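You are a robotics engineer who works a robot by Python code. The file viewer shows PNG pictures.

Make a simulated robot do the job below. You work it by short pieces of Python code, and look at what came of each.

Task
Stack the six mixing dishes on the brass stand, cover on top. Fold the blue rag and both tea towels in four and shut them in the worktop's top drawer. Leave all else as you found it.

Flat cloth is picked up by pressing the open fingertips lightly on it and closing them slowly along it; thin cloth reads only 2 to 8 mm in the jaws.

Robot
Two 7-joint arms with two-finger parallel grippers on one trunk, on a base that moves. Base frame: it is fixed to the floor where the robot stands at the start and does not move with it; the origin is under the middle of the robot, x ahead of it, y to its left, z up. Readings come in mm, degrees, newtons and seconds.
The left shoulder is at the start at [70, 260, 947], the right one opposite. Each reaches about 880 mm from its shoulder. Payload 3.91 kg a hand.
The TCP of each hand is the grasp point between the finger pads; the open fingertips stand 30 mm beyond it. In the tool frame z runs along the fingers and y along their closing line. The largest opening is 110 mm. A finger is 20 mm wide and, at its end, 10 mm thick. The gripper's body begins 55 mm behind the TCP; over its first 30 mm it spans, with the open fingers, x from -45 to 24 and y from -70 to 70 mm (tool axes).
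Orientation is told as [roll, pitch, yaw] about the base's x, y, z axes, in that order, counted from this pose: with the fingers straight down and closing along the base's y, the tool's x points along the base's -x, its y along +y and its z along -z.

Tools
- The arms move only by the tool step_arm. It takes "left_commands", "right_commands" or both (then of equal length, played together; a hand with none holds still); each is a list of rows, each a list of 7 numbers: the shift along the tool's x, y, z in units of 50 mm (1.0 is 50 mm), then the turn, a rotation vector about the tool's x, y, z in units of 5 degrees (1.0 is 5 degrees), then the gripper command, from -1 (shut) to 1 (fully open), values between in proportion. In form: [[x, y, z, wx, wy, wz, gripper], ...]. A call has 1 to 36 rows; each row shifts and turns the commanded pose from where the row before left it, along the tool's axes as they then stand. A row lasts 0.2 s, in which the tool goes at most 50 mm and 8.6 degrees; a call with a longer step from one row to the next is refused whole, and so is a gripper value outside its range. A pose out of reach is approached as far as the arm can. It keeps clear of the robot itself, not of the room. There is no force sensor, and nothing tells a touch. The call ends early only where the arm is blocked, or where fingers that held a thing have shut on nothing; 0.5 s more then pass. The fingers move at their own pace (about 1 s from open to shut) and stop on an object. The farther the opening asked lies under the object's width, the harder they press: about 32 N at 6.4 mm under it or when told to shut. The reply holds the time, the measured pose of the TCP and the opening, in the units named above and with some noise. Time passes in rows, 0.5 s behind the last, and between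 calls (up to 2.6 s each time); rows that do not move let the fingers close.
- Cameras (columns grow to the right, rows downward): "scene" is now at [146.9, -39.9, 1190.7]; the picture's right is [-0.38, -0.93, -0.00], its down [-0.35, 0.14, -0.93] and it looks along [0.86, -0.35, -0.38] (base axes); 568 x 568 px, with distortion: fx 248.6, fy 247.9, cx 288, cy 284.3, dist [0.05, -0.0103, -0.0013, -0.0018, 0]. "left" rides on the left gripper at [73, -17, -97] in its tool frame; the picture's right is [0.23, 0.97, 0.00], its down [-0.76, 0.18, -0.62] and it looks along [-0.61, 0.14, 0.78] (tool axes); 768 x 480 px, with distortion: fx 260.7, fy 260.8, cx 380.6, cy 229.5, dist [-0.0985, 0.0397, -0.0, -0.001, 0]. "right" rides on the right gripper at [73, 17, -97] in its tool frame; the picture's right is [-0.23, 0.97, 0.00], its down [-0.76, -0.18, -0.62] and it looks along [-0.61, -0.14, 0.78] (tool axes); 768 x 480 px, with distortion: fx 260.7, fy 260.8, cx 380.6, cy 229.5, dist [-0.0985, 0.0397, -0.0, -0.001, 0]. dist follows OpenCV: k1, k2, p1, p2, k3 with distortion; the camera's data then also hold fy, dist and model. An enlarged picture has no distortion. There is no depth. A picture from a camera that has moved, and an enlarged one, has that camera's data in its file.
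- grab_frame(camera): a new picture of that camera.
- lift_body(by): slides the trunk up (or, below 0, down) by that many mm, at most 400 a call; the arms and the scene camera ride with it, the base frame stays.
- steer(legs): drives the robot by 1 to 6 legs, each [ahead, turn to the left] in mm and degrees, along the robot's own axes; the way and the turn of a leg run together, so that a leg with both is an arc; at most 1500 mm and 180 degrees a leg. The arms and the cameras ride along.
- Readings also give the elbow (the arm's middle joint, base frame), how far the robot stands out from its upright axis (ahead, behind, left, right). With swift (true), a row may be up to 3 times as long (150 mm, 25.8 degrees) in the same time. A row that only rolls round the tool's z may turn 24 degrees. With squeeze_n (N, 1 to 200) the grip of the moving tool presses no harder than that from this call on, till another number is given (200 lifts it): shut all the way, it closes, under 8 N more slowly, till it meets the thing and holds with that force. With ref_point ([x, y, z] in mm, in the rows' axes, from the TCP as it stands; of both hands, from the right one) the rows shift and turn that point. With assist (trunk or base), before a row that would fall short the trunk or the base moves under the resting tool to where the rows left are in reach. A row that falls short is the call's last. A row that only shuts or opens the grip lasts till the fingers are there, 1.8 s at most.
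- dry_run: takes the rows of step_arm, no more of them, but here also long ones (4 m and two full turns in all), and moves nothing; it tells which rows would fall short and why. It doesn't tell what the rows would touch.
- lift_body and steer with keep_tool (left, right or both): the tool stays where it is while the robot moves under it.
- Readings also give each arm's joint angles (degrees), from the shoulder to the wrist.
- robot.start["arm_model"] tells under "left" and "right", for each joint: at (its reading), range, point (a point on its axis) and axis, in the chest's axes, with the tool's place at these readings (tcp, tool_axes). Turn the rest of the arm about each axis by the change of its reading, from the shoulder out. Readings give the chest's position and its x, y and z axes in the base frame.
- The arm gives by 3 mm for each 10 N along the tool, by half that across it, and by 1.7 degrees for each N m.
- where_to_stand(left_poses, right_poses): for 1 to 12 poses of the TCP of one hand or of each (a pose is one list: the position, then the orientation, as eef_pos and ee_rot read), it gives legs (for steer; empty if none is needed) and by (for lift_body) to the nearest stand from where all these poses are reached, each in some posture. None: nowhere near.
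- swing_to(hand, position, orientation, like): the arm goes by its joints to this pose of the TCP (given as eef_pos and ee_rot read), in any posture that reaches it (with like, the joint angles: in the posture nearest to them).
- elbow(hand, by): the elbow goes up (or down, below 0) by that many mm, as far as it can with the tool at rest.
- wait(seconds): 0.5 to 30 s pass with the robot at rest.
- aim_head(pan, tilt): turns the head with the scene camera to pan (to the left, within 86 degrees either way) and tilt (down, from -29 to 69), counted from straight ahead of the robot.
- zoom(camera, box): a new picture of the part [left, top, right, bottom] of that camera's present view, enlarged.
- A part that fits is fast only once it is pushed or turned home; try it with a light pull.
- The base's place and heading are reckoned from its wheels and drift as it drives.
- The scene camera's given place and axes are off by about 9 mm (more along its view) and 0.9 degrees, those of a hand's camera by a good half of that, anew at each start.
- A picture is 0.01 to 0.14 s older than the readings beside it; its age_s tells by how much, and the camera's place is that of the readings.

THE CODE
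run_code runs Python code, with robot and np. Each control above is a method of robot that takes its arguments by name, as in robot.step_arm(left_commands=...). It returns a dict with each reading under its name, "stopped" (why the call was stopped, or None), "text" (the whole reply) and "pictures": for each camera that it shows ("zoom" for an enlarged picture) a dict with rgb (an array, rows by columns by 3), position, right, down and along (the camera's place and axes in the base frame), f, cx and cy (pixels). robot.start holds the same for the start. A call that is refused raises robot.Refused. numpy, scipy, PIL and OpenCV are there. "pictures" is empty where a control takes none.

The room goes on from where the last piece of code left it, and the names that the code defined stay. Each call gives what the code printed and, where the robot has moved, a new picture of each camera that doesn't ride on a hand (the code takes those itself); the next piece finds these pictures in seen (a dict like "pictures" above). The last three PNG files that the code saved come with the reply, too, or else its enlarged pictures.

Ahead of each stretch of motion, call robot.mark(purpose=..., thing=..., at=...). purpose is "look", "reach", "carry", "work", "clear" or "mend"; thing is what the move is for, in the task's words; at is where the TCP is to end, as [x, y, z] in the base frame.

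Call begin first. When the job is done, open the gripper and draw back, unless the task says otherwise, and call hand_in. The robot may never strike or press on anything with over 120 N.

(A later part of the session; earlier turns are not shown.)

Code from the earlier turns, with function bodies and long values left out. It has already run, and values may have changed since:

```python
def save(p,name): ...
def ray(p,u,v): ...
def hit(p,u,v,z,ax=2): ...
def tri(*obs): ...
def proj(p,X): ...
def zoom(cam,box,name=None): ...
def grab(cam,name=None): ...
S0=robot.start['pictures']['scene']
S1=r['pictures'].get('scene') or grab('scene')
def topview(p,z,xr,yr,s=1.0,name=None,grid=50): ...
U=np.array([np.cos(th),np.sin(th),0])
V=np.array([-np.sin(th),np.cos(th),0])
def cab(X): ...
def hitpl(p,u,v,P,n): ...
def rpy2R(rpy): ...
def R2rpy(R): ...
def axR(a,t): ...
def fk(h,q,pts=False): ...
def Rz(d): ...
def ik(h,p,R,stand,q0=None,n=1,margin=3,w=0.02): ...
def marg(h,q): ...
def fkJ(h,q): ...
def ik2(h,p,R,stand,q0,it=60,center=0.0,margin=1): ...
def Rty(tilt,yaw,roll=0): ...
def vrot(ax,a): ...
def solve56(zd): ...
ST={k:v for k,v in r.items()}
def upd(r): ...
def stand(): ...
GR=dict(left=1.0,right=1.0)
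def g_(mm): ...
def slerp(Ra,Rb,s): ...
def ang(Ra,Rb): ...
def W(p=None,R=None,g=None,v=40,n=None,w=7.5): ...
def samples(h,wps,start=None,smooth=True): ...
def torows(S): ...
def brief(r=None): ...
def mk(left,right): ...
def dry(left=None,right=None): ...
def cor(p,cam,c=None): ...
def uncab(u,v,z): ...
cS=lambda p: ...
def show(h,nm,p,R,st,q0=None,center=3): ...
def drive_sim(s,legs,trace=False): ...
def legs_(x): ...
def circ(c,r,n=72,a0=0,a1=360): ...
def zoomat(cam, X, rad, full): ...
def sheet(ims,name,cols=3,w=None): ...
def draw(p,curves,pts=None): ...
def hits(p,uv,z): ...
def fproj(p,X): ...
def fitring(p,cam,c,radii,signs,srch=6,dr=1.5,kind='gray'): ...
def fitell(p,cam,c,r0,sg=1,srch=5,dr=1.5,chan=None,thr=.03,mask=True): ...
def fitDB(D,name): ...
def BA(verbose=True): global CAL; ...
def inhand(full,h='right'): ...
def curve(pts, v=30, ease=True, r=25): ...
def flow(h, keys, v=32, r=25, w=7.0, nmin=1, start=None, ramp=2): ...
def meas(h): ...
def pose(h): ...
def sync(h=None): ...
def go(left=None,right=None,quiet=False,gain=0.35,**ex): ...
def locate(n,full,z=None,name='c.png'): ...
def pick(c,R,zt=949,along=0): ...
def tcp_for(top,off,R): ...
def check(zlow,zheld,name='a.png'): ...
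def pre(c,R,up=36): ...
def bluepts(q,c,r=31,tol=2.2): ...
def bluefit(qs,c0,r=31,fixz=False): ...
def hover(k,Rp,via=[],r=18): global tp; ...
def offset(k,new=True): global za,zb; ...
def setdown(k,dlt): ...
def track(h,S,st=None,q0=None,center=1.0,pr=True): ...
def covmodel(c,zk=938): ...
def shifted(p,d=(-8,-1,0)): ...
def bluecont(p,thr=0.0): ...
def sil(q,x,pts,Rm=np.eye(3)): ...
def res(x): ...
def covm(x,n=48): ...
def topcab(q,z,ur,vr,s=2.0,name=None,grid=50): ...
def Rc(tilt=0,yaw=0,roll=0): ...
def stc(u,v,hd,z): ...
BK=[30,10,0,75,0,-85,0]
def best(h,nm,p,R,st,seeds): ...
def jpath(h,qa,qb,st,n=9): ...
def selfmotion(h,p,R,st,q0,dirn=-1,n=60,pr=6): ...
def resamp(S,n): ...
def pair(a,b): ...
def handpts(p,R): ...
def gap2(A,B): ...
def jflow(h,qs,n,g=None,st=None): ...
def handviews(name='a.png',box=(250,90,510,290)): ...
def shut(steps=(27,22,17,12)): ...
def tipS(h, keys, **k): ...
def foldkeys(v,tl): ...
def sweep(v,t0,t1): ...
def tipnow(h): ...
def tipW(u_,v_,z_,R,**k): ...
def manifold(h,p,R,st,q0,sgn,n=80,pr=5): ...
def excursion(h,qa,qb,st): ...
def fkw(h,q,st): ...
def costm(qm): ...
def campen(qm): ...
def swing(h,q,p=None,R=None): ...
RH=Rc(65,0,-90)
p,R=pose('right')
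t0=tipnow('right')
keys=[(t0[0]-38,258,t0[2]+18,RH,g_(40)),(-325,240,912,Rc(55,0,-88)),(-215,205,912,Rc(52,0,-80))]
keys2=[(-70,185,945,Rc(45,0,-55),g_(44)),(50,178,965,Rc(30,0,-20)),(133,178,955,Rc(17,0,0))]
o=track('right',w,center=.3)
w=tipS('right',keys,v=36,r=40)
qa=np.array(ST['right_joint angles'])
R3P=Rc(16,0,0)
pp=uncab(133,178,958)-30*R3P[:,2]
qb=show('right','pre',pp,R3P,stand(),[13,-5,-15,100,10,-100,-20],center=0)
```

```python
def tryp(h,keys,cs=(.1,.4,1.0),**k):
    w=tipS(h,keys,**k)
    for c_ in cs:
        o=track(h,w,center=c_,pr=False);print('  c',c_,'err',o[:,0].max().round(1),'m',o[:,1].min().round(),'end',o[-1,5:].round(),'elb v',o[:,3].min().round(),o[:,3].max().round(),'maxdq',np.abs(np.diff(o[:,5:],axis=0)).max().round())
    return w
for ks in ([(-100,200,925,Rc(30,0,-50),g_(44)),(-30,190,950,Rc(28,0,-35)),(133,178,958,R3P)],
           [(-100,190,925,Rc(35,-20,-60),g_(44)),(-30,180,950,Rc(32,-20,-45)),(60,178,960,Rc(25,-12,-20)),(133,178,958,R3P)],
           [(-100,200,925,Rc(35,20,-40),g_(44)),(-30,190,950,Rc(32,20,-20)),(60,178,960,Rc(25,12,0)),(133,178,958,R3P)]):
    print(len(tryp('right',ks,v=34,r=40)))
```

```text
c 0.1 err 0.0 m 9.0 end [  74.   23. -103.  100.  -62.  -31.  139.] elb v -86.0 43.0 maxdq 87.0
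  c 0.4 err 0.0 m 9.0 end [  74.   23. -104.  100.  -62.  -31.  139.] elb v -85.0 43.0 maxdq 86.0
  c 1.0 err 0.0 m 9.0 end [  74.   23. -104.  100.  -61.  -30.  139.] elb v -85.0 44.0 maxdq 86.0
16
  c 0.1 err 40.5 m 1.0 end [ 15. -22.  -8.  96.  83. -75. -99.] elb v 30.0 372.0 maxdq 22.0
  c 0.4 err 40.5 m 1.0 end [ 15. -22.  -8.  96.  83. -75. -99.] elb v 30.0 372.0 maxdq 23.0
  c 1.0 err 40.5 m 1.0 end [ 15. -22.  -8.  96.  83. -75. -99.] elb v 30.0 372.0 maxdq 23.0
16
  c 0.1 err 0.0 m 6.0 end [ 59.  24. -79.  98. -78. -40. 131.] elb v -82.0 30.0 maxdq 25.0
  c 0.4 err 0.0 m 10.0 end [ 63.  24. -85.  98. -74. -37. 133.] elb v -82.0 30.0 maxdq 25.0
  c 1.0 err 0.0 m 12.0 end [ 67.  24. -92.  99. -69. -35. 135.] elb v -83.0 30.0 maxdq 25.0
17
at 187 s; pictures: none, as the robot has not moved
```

```python
for tp_,RR in [((-45,185,960),Rc(42,0,-25)),((20,180,1000),Rc(45,0,-15))]:
    pp=uncab(*tp_)-30*RR[:,2];qb=show('right','mid',pp,RR,stand(),[-15,0,-10,128,0,-80,-25],center=0);jpath('right',qa,qb,stand(),7)
    w=flow('right',[(uncab(133,178,955)-30*R3P[:,2],R3P)],start=(pp,RR));track('right',w,q0=qb,center=.4)
```

```text
r mid        e  0.0 [-28   8   0 134 -37 -59  -2] m10 elb cab[-485  232 1080]
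  tip [-215  207  911] cam [-323  134  980] wrist [-388  206 1047] elbow [-564   30 1199]
  tip [-157  233  914] cam [-271  157  967] wrist [-331  218 1049] elbow [-558   62 1170]
  tip [-108  246  926] cam [-227  171  967] wrist [-281  221 1060] elbow [-549   95 1144]
  tip [-70 246 941] cam [-194  176  976] wrist [-242  217 1076] elbow [-536  129 1122]
  tip [-47 234 953] cam [-175  172  988] wrist [-214  208 1094] elbow [-521  163 1104]
  tip [-38 213 960] cam [-170  164 1000] wrist [-198  196 1110] elbow [-504  197 1090]
  tip [-45 185 960] cam [-179  154 1010] wrist [-192  185 1123] elbow [-485  232 1080]
right max err 0.1 min margin 2.0 elbow min v [-149.9  -35.4 1209.6] end q [ 62.  24. -85.  98. -73. -37. 132.]
  r mid        e  0.0 [-14   9  -2 134 -53 -65  28] m10 elb cab[-405  190 1055]
  tip [-215  207  911] cam [-323  134  980] wrist [-388  206 1047] elbow [-564   30 1199]
  tip [-145  239  916] cam [-259  160  963] wrist [-318  216 1049] elbow [-548   57 1165]
  tip [-85 256 932] cam [-204  178  966] wrist [-257  218 1063] elbow [-527   84 1134]
  tip [-38 258 954] cam [-162  185  980] wrist [-208  213 1085] elbow [-501  110 1107]
  tip [ -5 245 974] cam [-135  182 1001] wrist [-172  203 1111] elbow [-472  137 1085]
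  tip [ 14 218 989] cam [-122  173 1022] wrist [-148  192 1135] elbow [-439  163 1067]
  tip [  20  180 1000] cam [-120  161 1040] wrist [-136  180 1156] elbow [-405  190 1055]
right max err 0.0 min margin 6.0 elbow min v [-154.2  -35.4 1206.2] end q [ 62.  24. -85.  98. -74. -38. 132.]
at 187 s; pictures: none, as the robot has not moved
```

```python
pp=uncab(133,178,962)-30*R3P[:,2];qb=show('right','pre',pp,R3P,stand(),[13,-5,-15,100,10,-100,-20],center=0)
for ks in ([(-70,185,965,Rc(50,0,-45),g_(44))],[(-40,180,975,Rc(48,-5,-35),g_(44))]):
    w=tipS('right',ks,v=34);o=track('right',w,center=.4);jpath('right',o[-1,5:],qb,stand(),7)
```

```text
r pre        e  0.0 [  12   -3  -19  104   11 -101  -14] m14 elb cab[-216  208 1062]
right max err 0.0 min margin 10.0 elbow min v [-482.4   17.4 1145.8] end q [-16.  45. -57. 134.  38. -43. -35.]
  tip [-70 185 965] cam [-200  133 1007] wrist [-239  185 1106] elbow [-482   17 1146]
  tip [-22 170 951] cam [-155  133  999] wrist [-182  187 1101] elbow [-448   47 1111]
  tip [ 22 155 943] cam [-112  134  999] wrist [-125  186 1104] elbow [-408   78 1083]
  tip [ 60 145 941] cam [ -71  138 1005] wrist [ -70  183 1114] elbow [-362  109 1064]
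  tip [ 91 144 943] cam [ -35  146 1019] wrist [ -18  180 1131] elbow [-313  141 1054]
  tip [115 155 949] cam [  -2  159 1038] wrist [  29  178 1151] elbow [-264  174 1054]
  tip [133 178 962] cam [  28  178 1064] wrist [  72  178 1173] elbow [-216  208 1062]
right max err 0.0 min margin 9.0 elbow min v [-564.    30.1 1199.3] end q [-14.  38. -54. 135.  43. -52. -32.]
  tip [-40 180 975] cam [-178  150 1016] wrist [-203  194 1122] elbow [-460   49 1115]
  tip [  1 170 963] cam [-137  150 1011] wrist [-153  194 1119] elbow [-425   74 1090]
  tip [ 37 160 955] cam [ -98  150 1011] wrist [-103  192 1122] elbow [-386  100 1071]
  tip [ 69 153 952] cam [ -62  152 1017] wrist [ -55  187 1130] elbow [-345  126 1058]
  tip [ 96 153 951] cam [ -29  157 1028] wrist [  -9  183 1142] elbow [-301  153 1053]
  tip [117 161 954] cam [   1  165 1044] wrist [  33  179 1157] elbow [-258  180 1054]
  tip [133 178 962] cam [  28  178 1064] wrist [  72  178 1173] elbow [-216  208 1062]
at 187 s; pictures: none, as the robot has not moved
```

```python
robot.mark(purpose='reach',thing='folded blue rag',at=[float(x) for x in uncab(126,178,945)])
go(right=w);qa=np.array(ST['right_joint angles'])
mz=min(cab(fkw('right',qa+(qb-qa)*s,stand())[0])[2] for s in np.linspace(0,1,11));print(mz)
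if mz>965:
    swing('right',qb,pp,R3P);R14=grab('right','a.png')
    topcab(cor(R14,'right'),914,(50,230),(110,320),3,'b.png',grid=10)
```

```text
right err [-0.8  1.5 -1.8] ang 0.27 | [687.3, -571.1, 993.3] [-32.3, -37.3, 47.1] gap 43.6 q [-13.2, 37.5, -55.3, 134.7, 43.6, -52.6, -32.1] elb [-458.   49. 1114.]
976.0970426769928
right None [124.5 178.3 990.6] [12.2, -2.7, -19.3, 104.3, 11.5, -100.9, -13.7] elb [-216.6  206.8 1062. ]
at 192 s; pictures: scene, a.png, b.png
```

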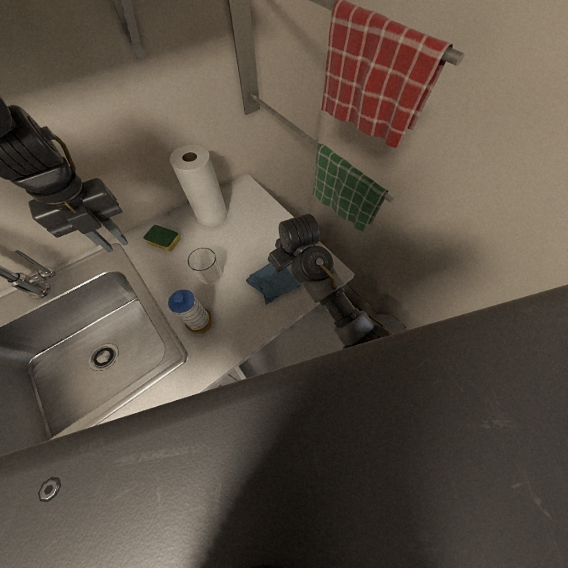

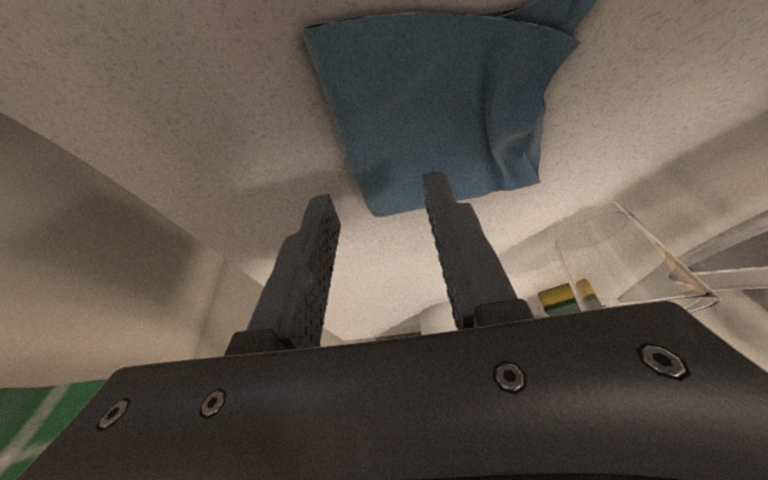

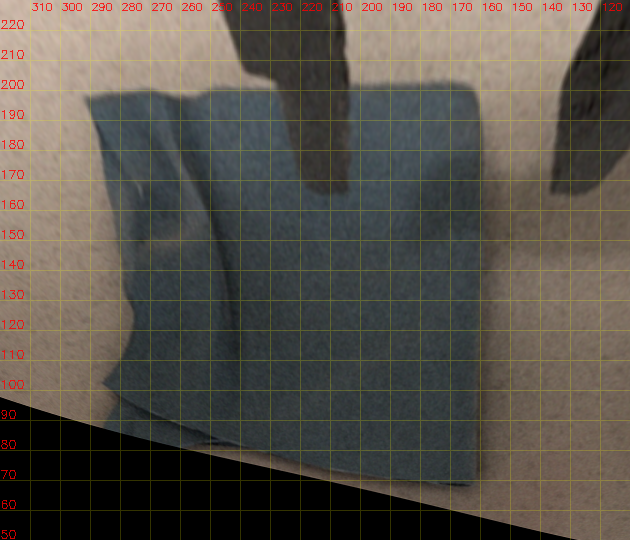

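```python
def lean(R,deg,ax): return axR(ax,np.radians(deg))@R
R3Q=lean(Rc(14,0,0),3.5,U);print(R3Q[:,2]@V,R3Q[:,1][2])
w=[tipW(136,178,926,R3Q,v=16),tipW(136,178,913.2,R3Q,v=4)];dry(right=w)
robot.mark(purpose='work',thing='folded blue rag, pinch',at=[float(x) for x in uncab(129,176,943)])
go(right=w,gain=0);print(tipnow('right'));z1=zoom('right',[250,80,570,280])
if tipnow('right')[2]>914.2:
    go(right=shut((38,32,26,20)),gain=0);print(tipnow('right'))
z2=zoom('right',[250,80,570,280]);sheet([z1['rgb'],z2['rgb']],'a.png',2)
save(zoomat('left',uncab(140,210,925),90,grab('left')),'b.png')
```

```text
0.05923513700606283 0.061048539534856866
dry 7 every row is in reach
right err [ 0.4 -0.1  0.9] ang 0.13 | [879.0, -558.4, 943.2] [3.7, -14.0, 5.2] gap 43.6 q [11.0, -7.5, -11.6, 95.6, 11.0, -94.8, -20.8] elb [-213.  236. 1063.]
[136.4 177.9 914.2]
at 193 s; pictures: scene, a.png, b.png
```

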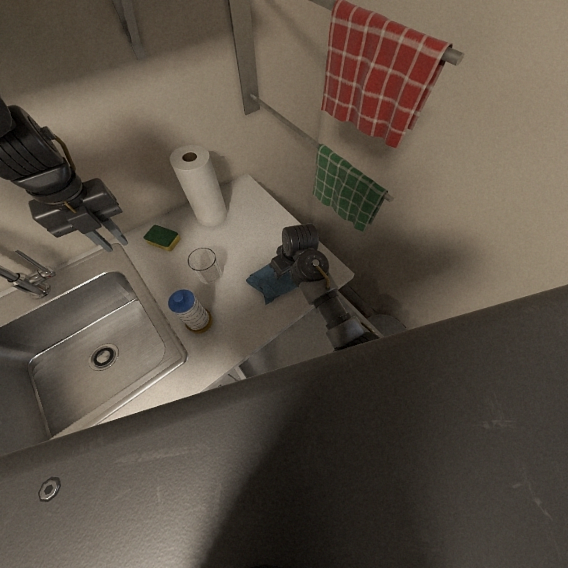

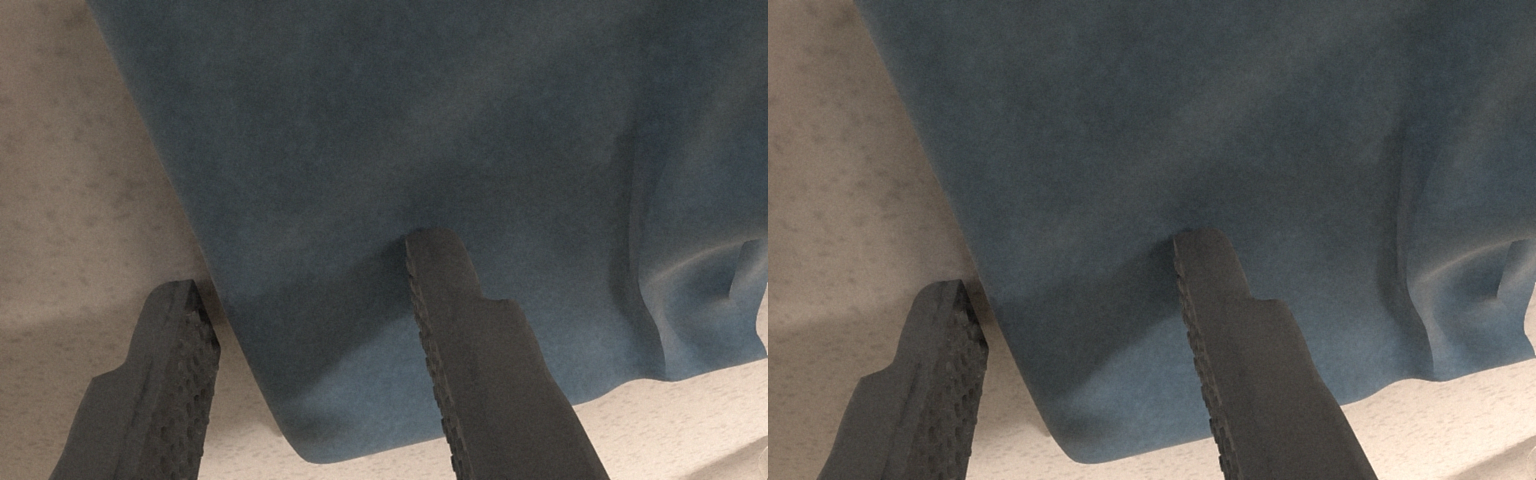

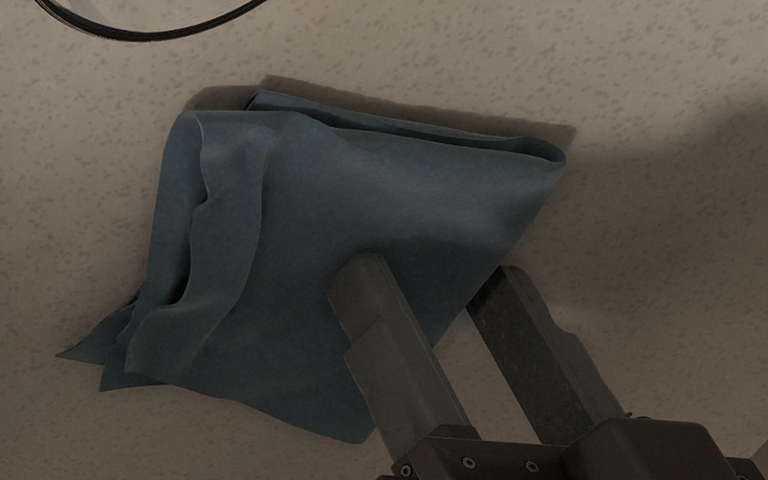

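```python
go(right=[tipW(136,178,912.2,R3Q,n=1)]+shut((38,32,26,20)),gain=0);print(tipnow('right'))
z2=zoom('right',[250,60,570,260],'a.png')
save(zoomat('left',uncab(140,210,925),90,grab('left')),'b.png')
```

```text
right err [-0.1  0.7  3.3] ang 0.17 | [878.5, -557.6, 944.6] [3.6, -14.0, 5.3] gap 4.3 q [11.1, -7.4, -12.0, 95.8, 11.0, -95.0, -20.5] elb [-212.  234. 1063.]
[136.  178.7 915.5]
at 198 s; pictures: scene, a.png, b.png
```

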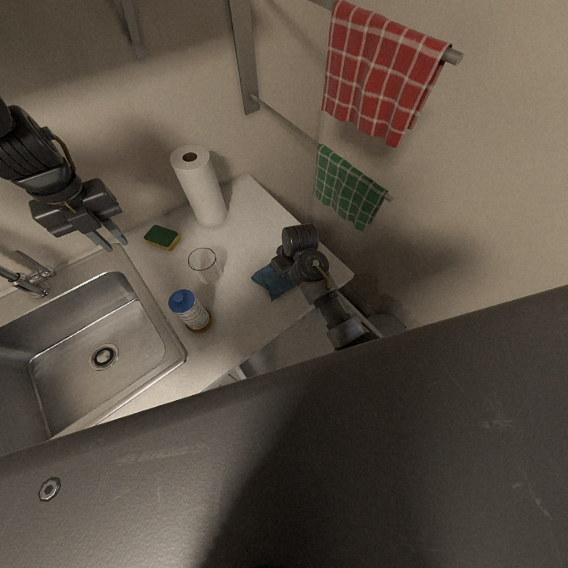

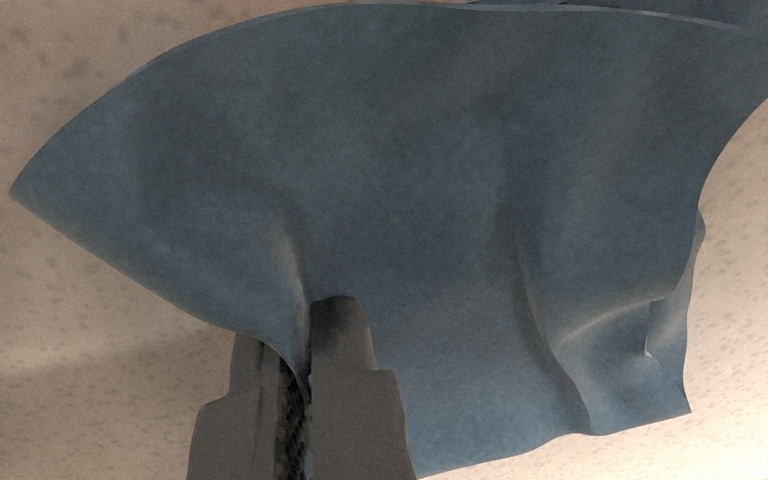

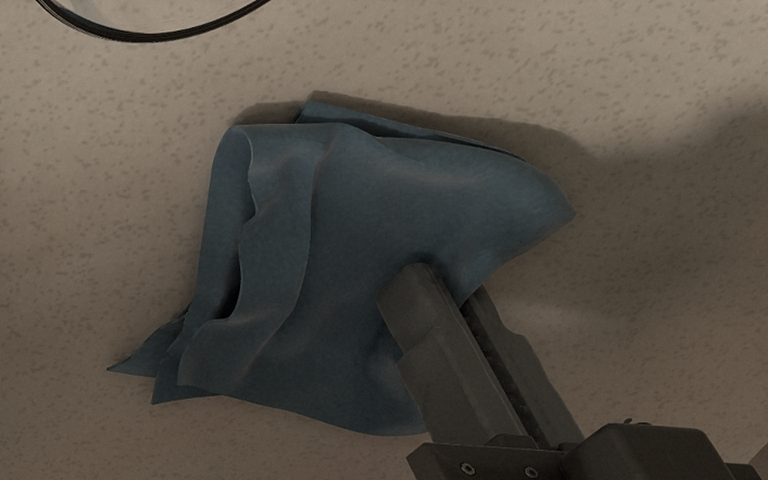

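```python
robot.mark(purpose='carry',thing='folded blue rag to the top drawer',at=[float(x) for x in uncab(-112,330,795)])
go(right=tipS('right',[(128,186,975,lean(Rc(21,0,0),4,U))],v=20,ramp=1))
R15=grab('right','a.png');save(zoomat('left',uncab(130,210,945),95,grab('left')),'b.png')
ks=[(30,250,1020,lean(Rc(34,0,0),10,U)),(-85,325,1015,lean(Rc(34,0,0),18,U)),(-108,345,900,lean(Rc(14,0,0),18,U))]
w=tryp('right',ks+[(-110,325,770,lean(Rc(6,0,0),22,U))],v=30,r=40);o=track('right',w,center=.4);print(o.round()[::2]);dry(right=w)
```

```text
right err [ 0.3 -0.5  0.3] ang 0.24 | [866.7, -552.2, 1003.2] [4.3, -20.9, 4.7] gap 4.3 q [8.4, -7.7, -12.3, 109.3, 11.0, -99.3, -20.3] elb [-227.  243. 1059.]
  c 0.1 err 12.5 m 1.0 end [-21. -19.  17.  97. -49. -79.   5.] elb v 243.0 433.0 maxdq 132.0
  c 0.4 err 12.5 m 1.0 end [-20. -19.  16.  97. -52. -78.   8.] elb v 242.0 433.0 maxdq 132.0
  c 1.0 err 12.5 m 1.0 end [-20. -19.  16.  97. -51. -79.   7.] elb v 241.0 433.0 maxdq 132.0
right max err 12.5 min margin 1.0 elbow min v [-227.2  242.1 1058.9] end q [-20. -19.  16.  97. -52. -78.   8.]
[[   0.   16. -227.  242. 1059.    8.   -7.  -13.  109.   12.  -99.  -20.]
 [   0.   15. -255.  257. 1054.    4.   -8.  -13.  116.   14.  -99.  -22.]
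 [   0.   14. -312.  291. 1051.   -6.   -9.  -16.  129.   18.  -96.  -25.]
 [   0.    6. -371.  314. 1059.  -16.   -9.  -20.  138.   24.  -93.  -29.]
 [   0.    1. -407.  406. 1102.  -29.  -20.  -16.  143.   24.  -90.  -43.]
 [   7.    1. -436.  433. 1128.  -36.  -22.  -21.  143.   44.  -86.  -63.]
 [   0.    8. -462.  370. 1102.  -34.  -11.  -26.  136.   40.  -86.  -46.]
 [   0.   12. -439.  364. 1091.  -30.  -11.  -23.  124.   43.  -88.  -50.]
 [   3.    1. -354.  394. 1087.  -20.  -22.  -11.  109.   83.  -88. -101.]
 [   0.    2. -372.  382. 1083.  -21.  -21.   18.  100.  -49.  -80.    3.]]
dry 19 right hand would fall short: row 9, 15, 17, 18, 19 (row 9: the arm would meet the robot's body; short by 22.0 mm and 1.0 degrees; another posture of the arm reaches the last pose; with assist the robot looks for a place from which the rows are in reach)
at 199 s; pictures: scene, a.png, b.png
```

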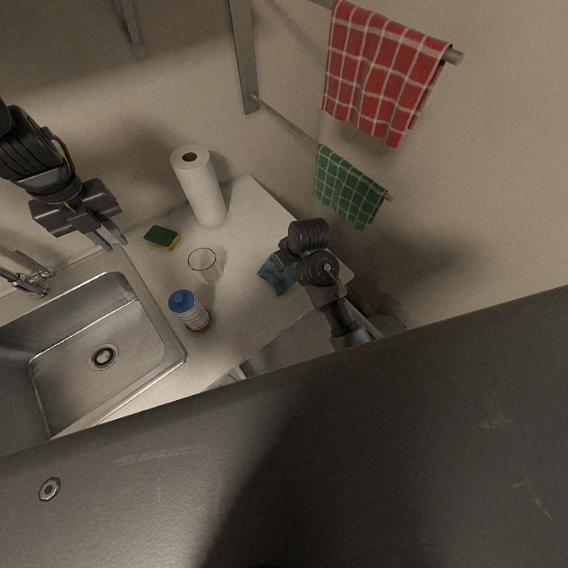

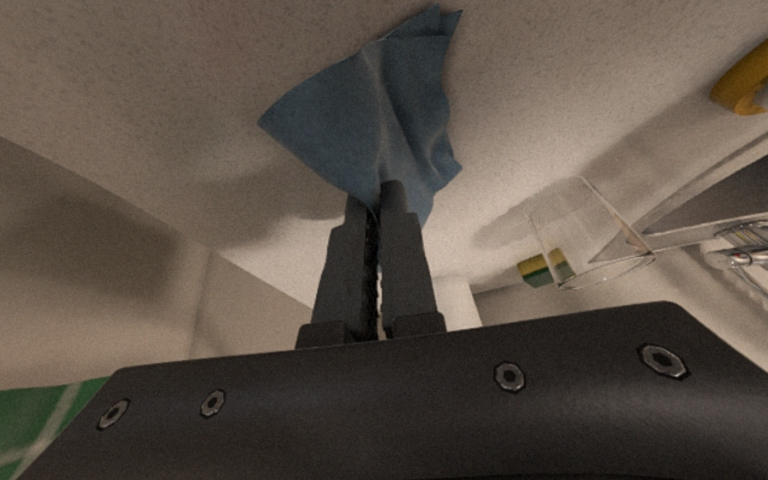

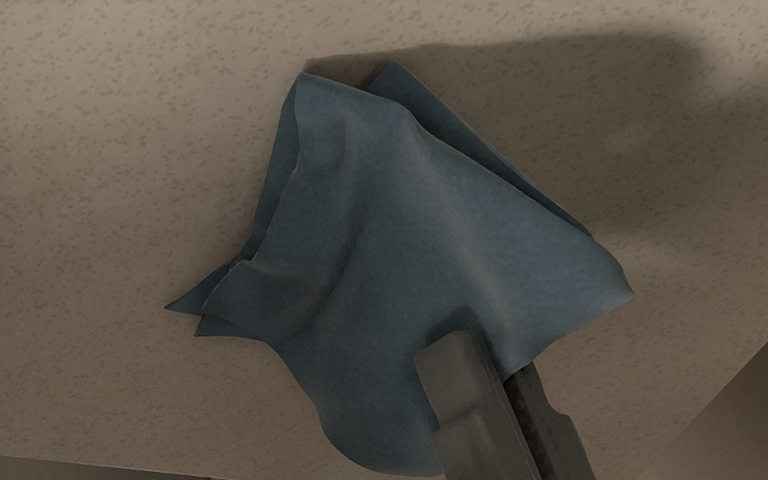

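```python
Zv=np.array([0,0,1.])
def Rrod(tilt,leanu,cam):
    # fingers point down and toward -v by tilt, lean toward +u by leanu; closing line square to the rod; cam=+1 camera on far side
    z=-np.cos(np.radians(tilt))*Zv-np.sin(np.radians(tilt))*V
    z=np.cos(np.radians(leanu))*z+np.sin(np.radians(leanu))*U
    x=cam*(U-(U@z)*z);x/=np.linalg.norm(x);return np.stack([x,np.cross(z,x),z],1)
def tp_(u_,v_,z_,R): return uncab(u_,v_,z_)-30*R[:,2]
SD=dict(black=BK,blue=[90,20,-115,80,-60,0,100],out=[40,40,-70,90,0,-40,0])
for hd in(-45,-58):
  st=stc(-292,490,hd,1425);print(st)
  for h,nm,k,R in [('right','g',(72,-68,1160),Rrod(52,30,-1)),('right','r',(60,-62,1428),Rrod(66,30,-1)),('right','off',(72,110,1200),Rrod(40,30,-1)),('right','lay',(50,190,918),Rrod(35,30,-1)),
                 ('left','g',(243,-66,1160),Rrod(52,0,1)),('left','r',(240,-62,1428),Rrod(66,0,1)),('left','off',(243,110,1200),Rrod(40,0,1)),('left','lay',(220,190,918),Rrod(35,0,1)),
                 ('right','drawer',(-110,330,770),lean(Rc(5,0,0),15,U)),('right','drawer',(-110,100,770),lean(Rc(5,0,0),10,U))]:
    best(h,nm,tp_(*k,R),R,st,SD)
```

```text
(np.float64(427.380659551314), np.float64(-290.20658254370096), -39, 1425)
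 r g         [ 49 23 -61 110 -8 -92  7] m23 elb[-318 -28 1199] | [ 54 25 -75 109 25 -92 -13] m23 elb[-312 -42 1220] | [ 46 20 -51 109 -32 -92 22] m23 elb[-310 -14 1186] | [ 100  7 -122 105 -78 -53 135] m6 elb[-175 -24 1474]
 r r         [ 138  2 -126 115 -77 -29 136] m7 elb[-228  76 1694]
 r off       [ 116 -16 -121 118 -81 -29 171] m1 elb[-103 117 1567]
 r lay       [ 47  6 -109  96  9 -90  45] m25 elb[-241  61 1158] | [ 46  3 -117  93  45 -90  17] m25 elb[-233  76 1153] | [ 46  5 -100  95 -26 -90  72] m25 elb[-238  66 1156] | [ 66 -19 -129  86 -83 -61 160] m1 elb[-102 137 1267] | [ 5 -10 -63 89 73 -49 -68] m11 elb[-327 290 1060]
 l g         [ 60  3 -33 57 -52 -35 -44] m26 elb[ 187 388 1259] | [ 51 -13  5 59 -46 -61 -83] m10 elb[ 102 351 1216] | [ 87  12 -104  64 -24  -4  7] m35 elb[ 243 396 1398] | [ 75 12 -75 61 -39 -13 -13] m35 elb[ 236 402 1336] | [ 65  8 -48 58 -49 -26 -33] m31 elb[ 210 396 1284]
 l r         [ 74 -5 -2 64 -73 -52 -38] m11 elb[ 178 337 1350] | [107 19 -97 75 -29 -2 19] m42 elb[ 258 442 1529] | [ 95 18 -71 73 -45 -10  3] m39 elb[ 263 428 1468] | [ 88 14 -54 71 -54 -18 -7] m30 elb[ 255 410 1429]
 l off       [ 40 -21  10 102  14 -112 -147] m2 elb[ 29 356 1171] | [ 99  34 -104 100 -43  -9  20] m41 elb[ 305 523 1467] | [ 88 35 -86 99 -55 -13 14] m29 elb[ 308 525 1416]
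 l lay       [ 25 22 -28 86 -58 -42 -46] m26 elb[ 158 592 1114] | [ 19 -17  33  86 -58 -78 -108] m6 elb[ -25 457 1086] | [ 64  35 -105  90 -22 -21  -7] m42 elb[ 285 557 1277] | [ 53 36 -84 89 -32 -24 -17] m52 elb[ 266 583 1231] | [ 36 32 -54 88 -46 -32 -31] m38 elb[ 218 601 1166]
 r drawer    [-13 -8 -25 89 -20 -81 -1] m15 elb[-420 343 1055] | [-16 -12 -27 89 12 -81 -32] m11 elb[-411 374 1064] | [ -6 -3 -28 86 -49 -77 32] m20 elb[-412 292 1047] | [ 39  9 -103  86 -49 -36 107] m32 elb[-281  72 1127] | [ -1  1 -35 84 -59 -72 49] m24 elb[-403 254 1046]
 r drawer    [ 3 -8  5 80 -27 -86 -22] m15 elb[-354 257 1052] | [ 2 -12  0 81 14 -86 -58] m11 elb[-340 277 1056] | [ 7 -3  3 74 -57 -81 10] m20 elb[-359 213 1054] | [ 52  23 -104  77 -46 -18  92] m38 elb[-315 -24 1195] | [ 32 22 -63 72 -64 -36 70] m20 elb[-366  31 1126]
(np.float64(427.380659551314), np.float64(-290.20658254370096), -52, 1425)
 r g         [ 54  8 -67 96 -9 -84  5] m31 elb[-334  14 1210] | [ 51  6 -71 95 28 -83 -28] m29 elb[-326  31 1194] | [ 58  8 -65 94 -39 -82 33] m31 elb[-322  3 1234] | [ 91  0 -107  90 -67 -57 104] m17 elb[-251 -13 1421]
 r r         [ 68  -1 -50 105  -4 -105 -24] m10 elb[-261  4 1304] | [ 133  -7 -118 101 -71 -30 121] m13 elb[-264  93 1669]
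 r off       [ 48  -7 -66 110  -1 -109  1] m6 elb[-263  92 1183] | [ 112 -22 -113 105 -78 -31 152] m1 elb[-163 111 1540]
 r lay       [ 44  -4 -108  87  13 -82  31] m19 elb[-293 109 1147] | [ 31  -7 -102  81  57 -74 -20] m16 elb[-313 175 1103] | [ 48  -6 -106  86 -20 -81  63] m17 elb[-273  99 1169] | [ 51  -9 -107  84 -40 -80  84] m14 elb[-251 101 1187] | [ 38  -5 -107  84  42 -79  1] m18 elb[-304 139 1124] | [ 21 -9 -89 80 65 -64 -42] m14 elb[-328 231 1081]
 l g         [ 50 17 -18 77 -62 -43 -35] m22 elb[ 210 371 1212] | [ 46 -19  36  81 -41 -81 -107] m4 elb[ 25 277 1189] | [ 87  34 -103  83 -25 -14  10] m44 elb[ 299 388 1402] | [ 72 34 -74 82 -39 -20 -4] m45 elb[ 293 399 1333] | [ 59 29 -47 79 -51 -29 -18] m33 elb[ 265 394 1269]
 l r         [ 66 -22  23  92  31 -100 -156] m1 elb[ 34 214 1309] | [ 70 -13  6  84  81 -106 171] m1 elb[ 87 222 1327] | [109 39 -96 92 -34 -11 22] m50 elb[ 306 432 1523] | [ 96 39 -73 91 -48 -16 13] m36 elb[ 312 417 1467]
 l off       [ 99  54 -103 114 -47 -15  24] m30 elb[ 340 512 1459] | [ 86 54 -83 113 -58 -17 21] m26 elb[ 341 513 1413]
 l lay       [ 11 33 -15 98 -57 -41 -39] m27 elb[ 185 597 1116] | [ 28 -22  74  95 -80 -89 -111] m1 elb[ -35 356 1111] | [ 27 -22 41 95 76 -89 125] m1 elb[ -42 349 1116] | [ 59  53 -104 102 -15 -26  -7] m42 elb[ 319 539 1289] | [ 47 54 -85 101 -23 -28 -12] m43 elb[ 306 564 1257] | [ 25 48 -49 100 -38 -32 -24] m44 elb[ 263 597 1191]
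 r drawer    [ -7 -10 -34 81 -21 -81 -3] m13 elb[-416 357 1056] | [-11 -14 -35 82 10 -82 -33] m9 elb[-407 385 1063] | [ 0 -7 -37 77 -50 -77 29] m16 elb[-409 307 1052] | [ 39  -1 -103  76 -54 -32  98] m22 elb[-318 115 1128]
 r drawer    [ 12 -9 -10 66 -29 -82 -17] m14 elb[-364 238 1066] | [ 9 -14 -11 68  9 -84 -52] m9 elb[-346 268 1069] | [ 19 -3 -19 59 -57 -73 16] m20 elb[-370 181 1078] | [ 54  7 -106  61 -51 -12  84] m30 elb[-328  31 1193] | [ 33  5 -52 55 -66 -46 49] m18 elb[-368 101 1116]
at 199 s; pictures: none, as the robot has not moved
```

```python
q=shifted(cS(S0));B=hitpl(q,292,104,uncab(605,0,0),U);print('shelf back right',cab(B));print('front',cab(hit(q,321,86,B[2])),cab(hit(q,140,48,B[2])),'bracket',cab(hitpl(q,266,145,uncab(600,0,0),U)))
Zr4=zoom('scene',[310,0,470,160],'a.png')
```

```text
shelf back right [ 605.    88.3 1507.9]
front [ 368.3  103.8 1507.9] [ 365.6  675.8 1507.9] bracket [ 600.   226.2 1345.5]
at 199 s; pictures: a.png
```

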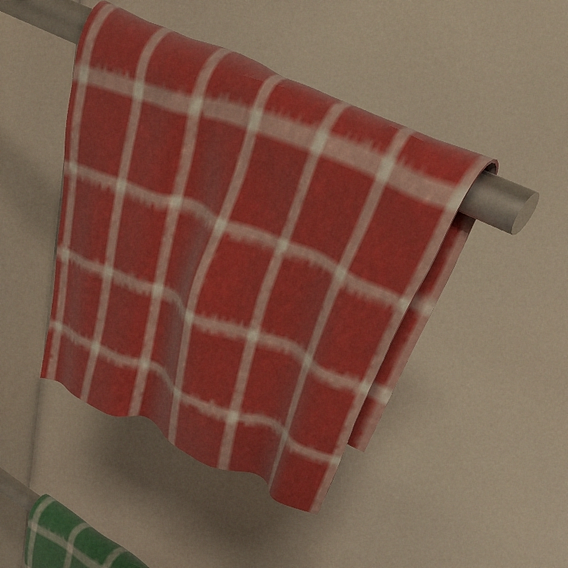

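```python
def shelfd(e): # elbow (cab) to shelf box
    d=np.maximum([366-e[0],95-e[1],max(1508-e[2],e[2]-1532)],0);return np.linalg.norm(d)
BC=uncab(-292,490,0)
def turned(p,R,deg): return BC+Rz(deg)@(p-BC),Rz(deg)@R
Rl=Rrod(45,0,1);pl=tp_(243,140,1090,Rl);pl0,Rl0=turned(pl,Rl,28);print(cab(pl0+30*Rl0[:,2]))
wl=flow('left',[(pl0,Rl0,g_(40))],v=30);o=track('left',wl,center=.4);print(o.round()[::2]);e=uncab(*o[-1,2:5]);print([round(shelfd(cab(turned(e,Rl,a)[0]))) for a in(0,-10,-20,-28)])
wr=tipS('right',[(118,190,1025,lean(Rc(30,0,0),4,U))],v=14,ramp=1);track('right',wr,center=.4);print(gap2(*pair(wl,wr)));dry(wl,wr)
st2=stc(-292,490,-50,1425);p2,R2_=turned(*wr[-1][:2],-28);q2=track('right',wr,center=.4,pr=False)[-1,5:];print(cab(p2))
for ks in ([(-100,190,1000,lean(Rc(22,-12,0),5,U)),(-108,345,930,lean(Rc(14,0,0),12,U)),(-108,350,870,lean(Rc(8,0,0),15,U)),(-110,320,770,lean(Rc(5,0,0),15,U))],):
    w=flow('right',[(tp_(*k),k[3]) for k in ks],start=(p2,R2_),v=30,r=40);o=track('right',w,st=st2,q0=q2,center=.4);print(o.round()[::2])
```

```text
[ 344.7  432.1 1090. ]
left max err 0.0 min margin 15.0 elbow min v [ 235.4  722.4 1535.8] end q [  83.   48. -108.  108.  -24.  -21.    6.]
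[[   0.   15.  235.  722. 1536.  111.   29. -118.  102.  -69.   15.   -1.]
 [   0.   20.  237.  741. 1525.  110.   32. -117.  103.  -64.   11.    3.]
 [   0.   29.  239.  777. 1491.  104.   38. -115.  106.  -55.    2.    7.]
 [   0.   35.  237.  807. 1452.   98.   43. -112.  107.  -45.   -8.    9.]
 [   0.   36.  230.  830. 1408.   89.   47. -109.  108.  -32.  -17.    8.]
 [   0.   36.  225.  839. 1384.   83.   48. -108.  108.  -24.  -21.    6.]]
[188, 152, 135, 130]
right max err 0.0 min margin 16.0 elbow min v [-227.2  242.1 1058.9] end q [  5.  -7. -14. 121.  16. -99. -23.]
265.334661641054
dry 10 every row is in reach
[ -84.9   38.1 1050.9]
right max err 0.0 min margin 9.0 elbow min v [-366.3  252.8 1054.2] end q [-13. -12. -28.  87.   8. -82. -31.]
[[   0.   16. -366.  253. 1054.    5.   -7.  -14.  121.   17.  -99.  -24.]
 [   0.   14. -381.  258. 1051.    3.   -5.  -19.  123.   17. -101.  -23.]
 [   0.   11. -407.  270. 1047.   -0.   -3.  -26.  127.   16. -104.  -19.]
 [   0.    9. -428.  281. 1046.   -3.   -1.  -34.  129.   13. -106.  -15.]
 [   0.   10. -442.  301. 1047.   -7.   -0.  -40.  127.   12. -105.  -13.]
 [   0.   13. -451.  321. 1049.  -10.   -1.  -45.  124.   12. -102.  -12.]
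 [   0.   17. -454.  347. 1053.  -13.   -3.  -47.  116.   12.  -98.  -15.]
 [   0.   15. -436.  370. 1059.  -15.   -8.  -40.  104.   13.  -94.  -24.]
 [   0.   12. -419.  377. 1062.  -14.  -11.  -32.   93.   11.  -86.  -30.]
 [   0.   11. -409.  373. 1062.  -13.  -12.  -28.   87.    8.  -82.  -31.]]
at 199 s; pictures: scene
```

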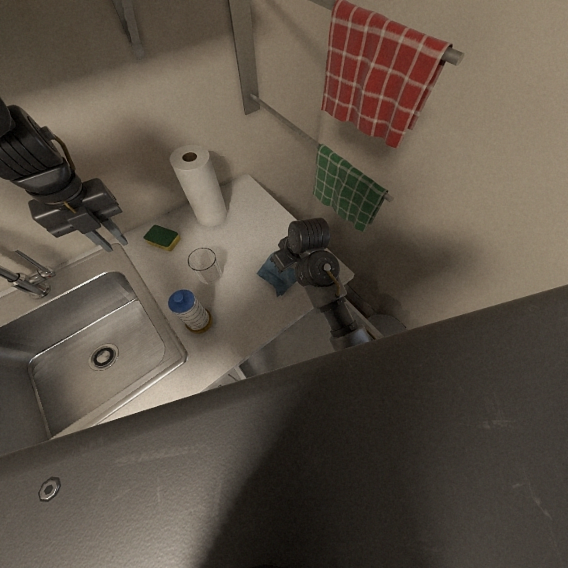

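```python
robot.mark(purpose='carry',thing='folded blue rag to the top drawer',at=[float(x) for x in uncab(-112,320,800)])
go(wl,wr)
if shelfd(cab(turned(np.array(ST['left_elbow']),Rl,-28)[0]))>105:
    r=upd(robot.steer(legs=[[0,-28]]));sync();brief();R16=grab('right','a.png');L7=grab('left','b.png')
```

```text
left err [ 0.4  1.4 -0.5] ang 0.33 | [1055.2, -262.2, 1110.7] [45.1, -0.1, -145.7] gap 40.0 q [82.4, 48.2, -106.3, 107.6, -24.4, -21.4, 5.4] elb [ 223.  841. 1380.]
right err [ 0.3 -0.4 -0.3] ang 0.3 | [852.1, -549.5, 1050.6] [4.6, -29.7, 3.9] gap 4.3 q [5.2, -8.2, -12.6, 120.6, 13.4, -99.0, -22.7] elb [-245.  254. 1056.]
t204.8 stop=None chest[428.4, -289.6, 1424.4] base[423.8, -293.7, -44.6]
  left [994.5, -560.1, 1110.6] [45.1, -0.1, -173.9] gap 40.0 q[83.6, 48.0, -108.1, 107.9, -23.6, -21.3, 6.0] elb[1038.0, -161.0, 1384.0]
  right [680.4, -718.1, 1050.9] [4.6, -29.6, -24.5] gap 4.2 q[6.1, -5.3, -16.7, 120.6, 20.0, -99.3, -24.0] elb[375.0, -542.0, 1054.0]
at 206 s; pictures: scene, a.png, b.png
```

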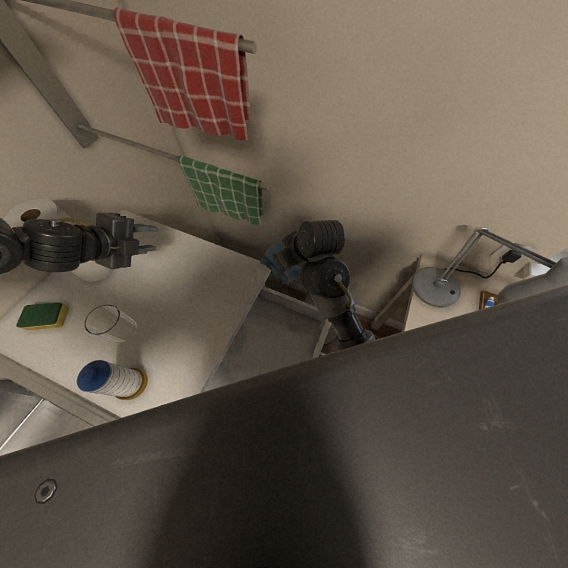

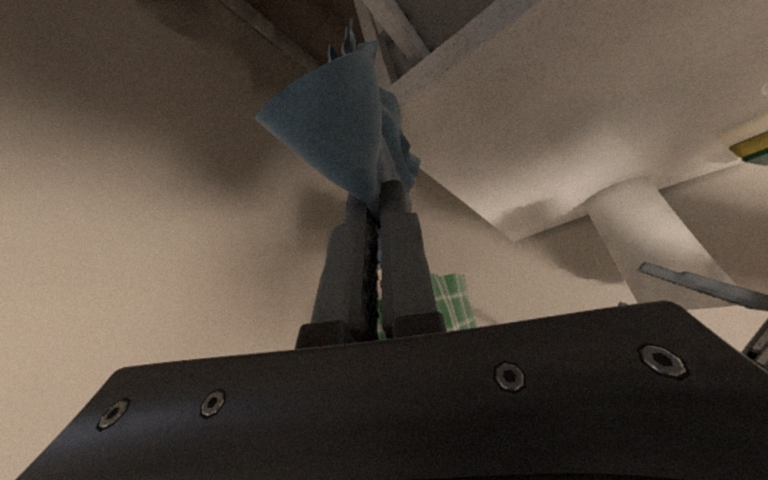

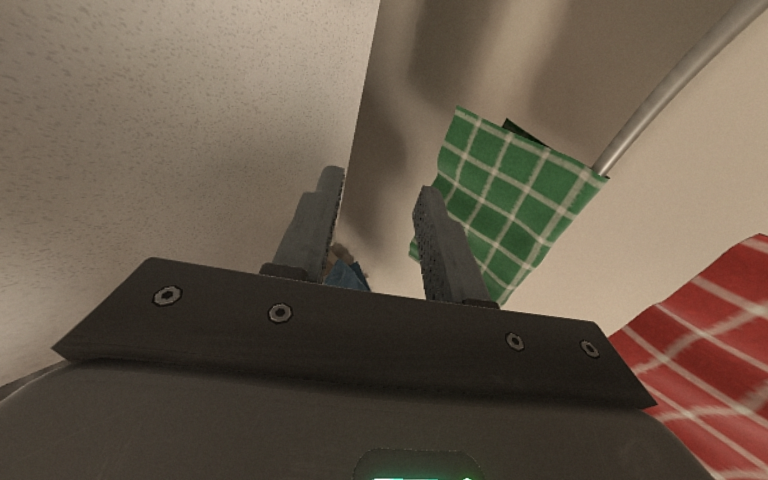

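```python
S12=seen['scene'];Zd=zoom('scene',[185,240,365,405],'a.png');Zw=zoom('scene',[60,190,290,410])
topcab(cS(Zw),910,(-60,420),(-40,540),1.5,'b.png')
q=cS(S12);print('lamp base',cab(hit(q,437,287,760)),'joint',[cab(hit(q,482,231,z_)) for z_ in(1000,1100)],'shade',[cab(hit(q,545,262,z_)) for z_ in(1000,1100)])
print('shade',cab(tri((q,545,262),(shifted(cS(S1)),378,135))[0]))
Zd2=zoom('right',[300,0,560,130],'c.png')
```

```text
lamp base [-579.5 -239.3  760. ] joint [array([-576.6, -309.9, 1000. ]), array([-520.3, -195. , 1100. ])] shade [array([-739.3, -256.5, 1000. ]), array([-656.1, -150.5, 1100. ])]
shade [-678.8 -166.6 1092.9]
at 207 s; pictures: a.png, b.png, c.png
```

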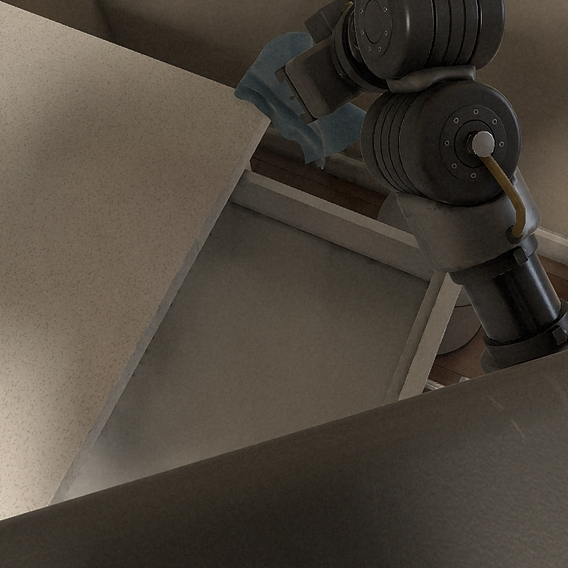

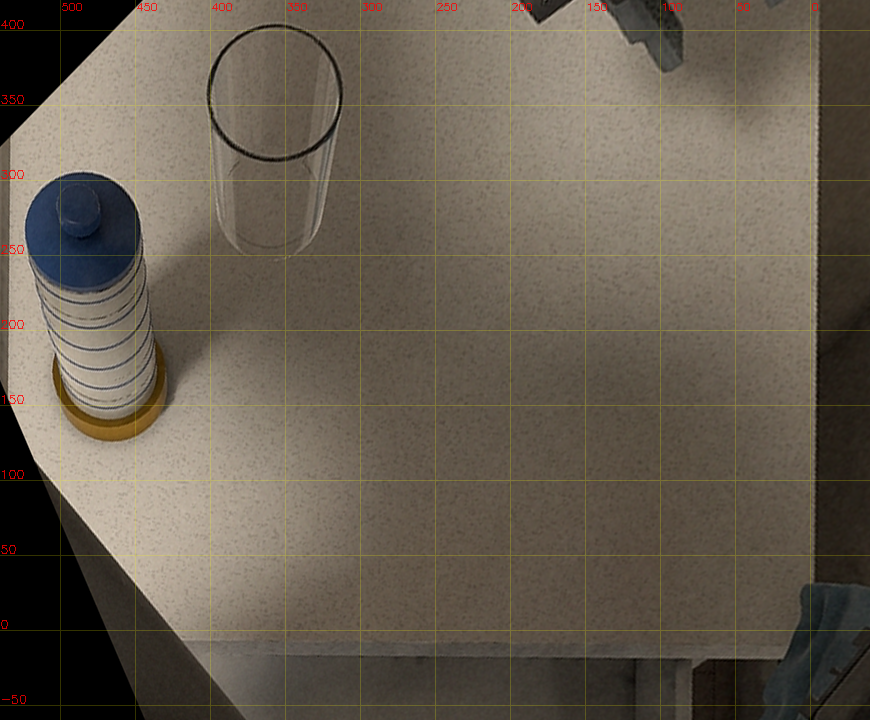

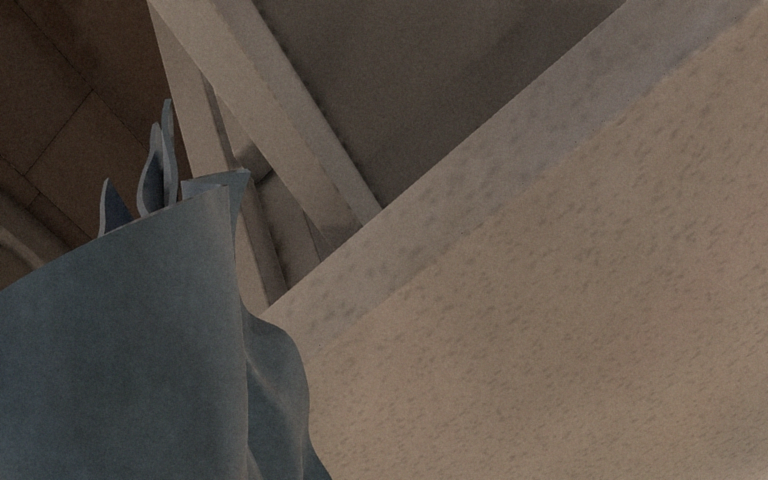

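```python
def line_u(*obs):
    A=[];b=[]
    for q,u_,v_ in obs:
        o,d=ray(q,u_,v_);oc=cab(o);dc=np.array([d@U,d@V,d[2]]);n=np.array([-dc[2],dc[1]]);n/=np.linalg.norm(n);A.append(n);b.append(n@oc[1:])
    x=np.linalg.lstsq(np.array(A),np.array(b),rcond=None)[0];return x,np.array(A)@x-b
qs_,qr_=cS(Zd),cor(Zd2,'right')
print('floor',line_u((qs_,231,202),(qs_,428,281),(qr_,256,0),(qr_,383,207)))
print('inner top',line_u((qs_,243,182),(qs_,415,250),(qr_,205,0),(qr_,362,227)))
for z_ in(750,760):print(z_,cab(hit(qs_,428,283,z_)),cab(hit(qs_,385,398,z_)))
print('front top',cab(hit(qs_,447,275,872)),cab(hit(qs_,399,398,872)),cab(hit(qs_,420,393,872)))
```

```text
floor (array([ 62.2, 764.6]), array([ 0.6, -0.6, -0.7,  0.7]))
inner top (array([ 58.3, 825.2]), array([ 0.6, -0.6,  0.1, -0.1]))
750 [-224.3   59.5  750. ] [-225.3  197.7  750. ]
760 [-224.4   63.3  760. ] [-225.4  199.9  760. ]
front top [-240.3   90.8  872. ] [-238.5  219.3  872. ] [-254.5  207.7  872. ]
at 207 s; pictures: none, as the robot has not moved
```

```python
ZF=762
ks=[(-95,190,1000,lean(Rc(28,-12,0),6,U)),(-100,390,950,lean(Rc(20,0,0),17,U)),(-104,425,885,lean(Rc(10,0,0),18,U))]
w=tryp('right',ks,v=32,r=50);o=track('right',w,center=.4);print(o.round()[::2])
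k2=[(-105,395,830,lean(Rc(6,0,0),18,U)),(-105,345,778,lean(Rc(5,0,0),20,U))]
w2=flow('right',[(tp_(*k),k[3]) for k in k2],start=w[-1][:2],v=18);o2=track('right',w2,q0=o[-1,5:],center=.4);print(o2.round()[::2]);dry(right=w+w2[1:])
```

```text
c 0.1 err 0.0 m 14.0 end [-17.  -7. -52. 107.  11. -92. -12.] elb v 245.0 387.0 maxdq 6.0
  c 0.4 err 0.0 m 14.0 end [-16.  -7. -54. 107.  17. -93. -16.] elb v 244.0 382.0 maxdq 6.0
  c 1.0 err 0.0 m 14.0 end [-15.  -6. -56. 107.  24. -93. -20.] elb v 242.0 378.0 maxdq 6.0
right max err 0.0 min margin 14.0 elbow min v [-370.4  244.3 1053.7] end q [-16.  -7. -54. 107.  17. -93. -16.]
[[   0.   16. -370.  244. 1054.    6.   -5.  -17.  121.   21.  -99.  -24.]
 [   0.   15. -384.  257. 1050.    3.   -4.  -20.  123.   21. -100.  -25.]
 [   0.   15. -411.  282. 1047.   -2.   -3.  -27.  128.   20. -100.  -24.]
 [   0.   14. -438.  302. 1046.   -7.   -1.  -34.  130.   19. -100.  -22.]
 [   0.   14. -453.  320. 1048.  -10.   -1.  -40.  130.   18.  -99.  -19.]
 [   0.   17. -462.  340. 1051.  -13.   -2.  -46.  127.   17.  -98.  -17.]
 [   0.   20. -467.  365. 1057.  -16.   -3.  -51.  123.   17.  -95.  -17.]
 [   0.   18. -458.  377. 1060.  -16.   -5.  -54.  114.   17.  -93.  -15.]
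 [   0.   16. -448.  382. 1061.  -16.   -7.  -54.  107.   17.  -93.  -16.]]
right max err 0.0 min margin 7.0 elbow min v [-448.4  382.4 1061.3] end q [-14. -16. -25.  86.   5. -84. -33.]
[[   0.   16. -448.  382. 1061.  -16.   -7.  -54.  107.   17.  -93.  -16.]
 [   0.   15. -445.  388. 1063.  -17.   -8.  -51.  105.   17.  -92.  -18.]
 [   0.   13. -433.  394. 1065.  -17.  -10.  -45.   99.   15.  -90.  -23.]
 [   0.   10. -420.  399. 1068.  -17.  -13.  -37.   94.   12.  -87.  -28.]
 [   0.    8. -404.  399. 1069.  -16.  -15.  -29.   89.    8.  -85.  -32.]
 [   0.    7. -396.  395. 1069.  -14.  -16.  -25.   86.    5.  -84.  -33.]]
dry 26 right hand would fall short: row 16, 17, 18, 19, 20, 21, 22, 23, 24, 25, 26 (row 16: the arm would meet the robot's body; short by 8.0 mm and 1.0 degrees; another posture of the arm reaches the last pose; with assist the robot looks for a place from which the rows are in reach)
at 207 s; pictures: scene
```

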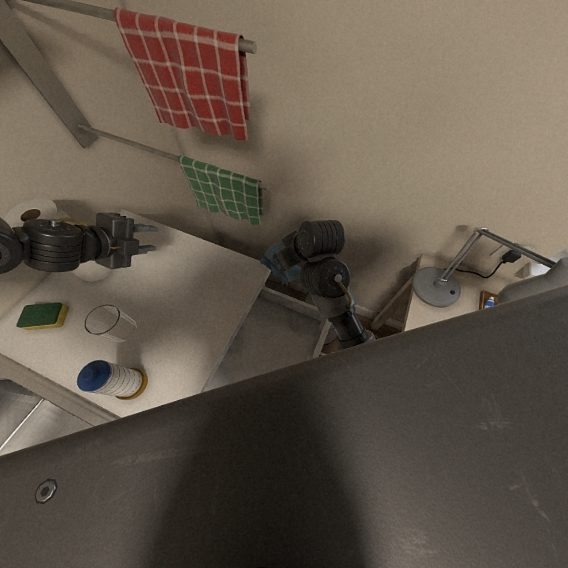

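```python
for ln in (10,4):
    ks=[(-95,190,1000,lean(Rc(28,-12,0),5,U)),(-100,385,950,lean(Rc(22,0,0),ln+3,U)),(-104,420,885,lean(Rc(12,0,0),ln,U))]
    w=tryp('right',ks,v=32,r=50);o=track('right',w,center=.4)
    k2=[(-105,392,830,lean(Rc(8,0,0),ln,U)),(-105,345,778,lean(Rc(6,0,0),ln,U))]
    w2=flow('right',[(tp_(*k),k[3]) for k in k2],start=w[-1][:2],v=18);o2=track('right',w2,q0=o[-1,5:],center=.4);print(o2.round()[::3]);t=dry(right=w+w2[1:])
    if 'every row' in t: break
```

```text
c 0.1 err 0.0 m 14.0 end [ -7.   0. -66. 108.   4. -91.  11.] elb v 245.0 344.0 maxdq 7.0
  c 0.4 err 0.0 m 14.0 end [ -7.   0. -67. 108.   9. -91.   8.] elb v 244.0 332.0 maxdq 6.0
  c 1.0 err 0.0 m 14.0 end [ -6.   1. -69. 108.  15. -91.   4.] elb v 242.0 319.0 maxdq 6.0
right max err 0.0 min margin 14.0 elbow min v [-370.4  244.3 1053.7] end q [ -7.   0. -67. 108.   9. -91.   8.]
right max err 0.0 min margin 18.0 elbow min v [-448.1  312.8 1047. ] end q [-10.  -5. -43.  89.  -0. -80.  -8.]
[[   0.   23. -448.  313. 1047.   -7.    0.  -67.  108.    9.  -91.    8.]
 [   0.   22. -450.  327. 1049.   -9.   -1.  -61.  103.    8.  -88.    2.]
 [   0.   20. -444.  340. 1051.  -11.   -3.  -52.   96.    5.  -84.   -4.]
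 [   0.   18. -434.  342. 1052.  -10.   -5.  -44.   90.    1.  -81.   -8.]]
dry 26 every row is in reach
at 207 s; pictures: scene
```

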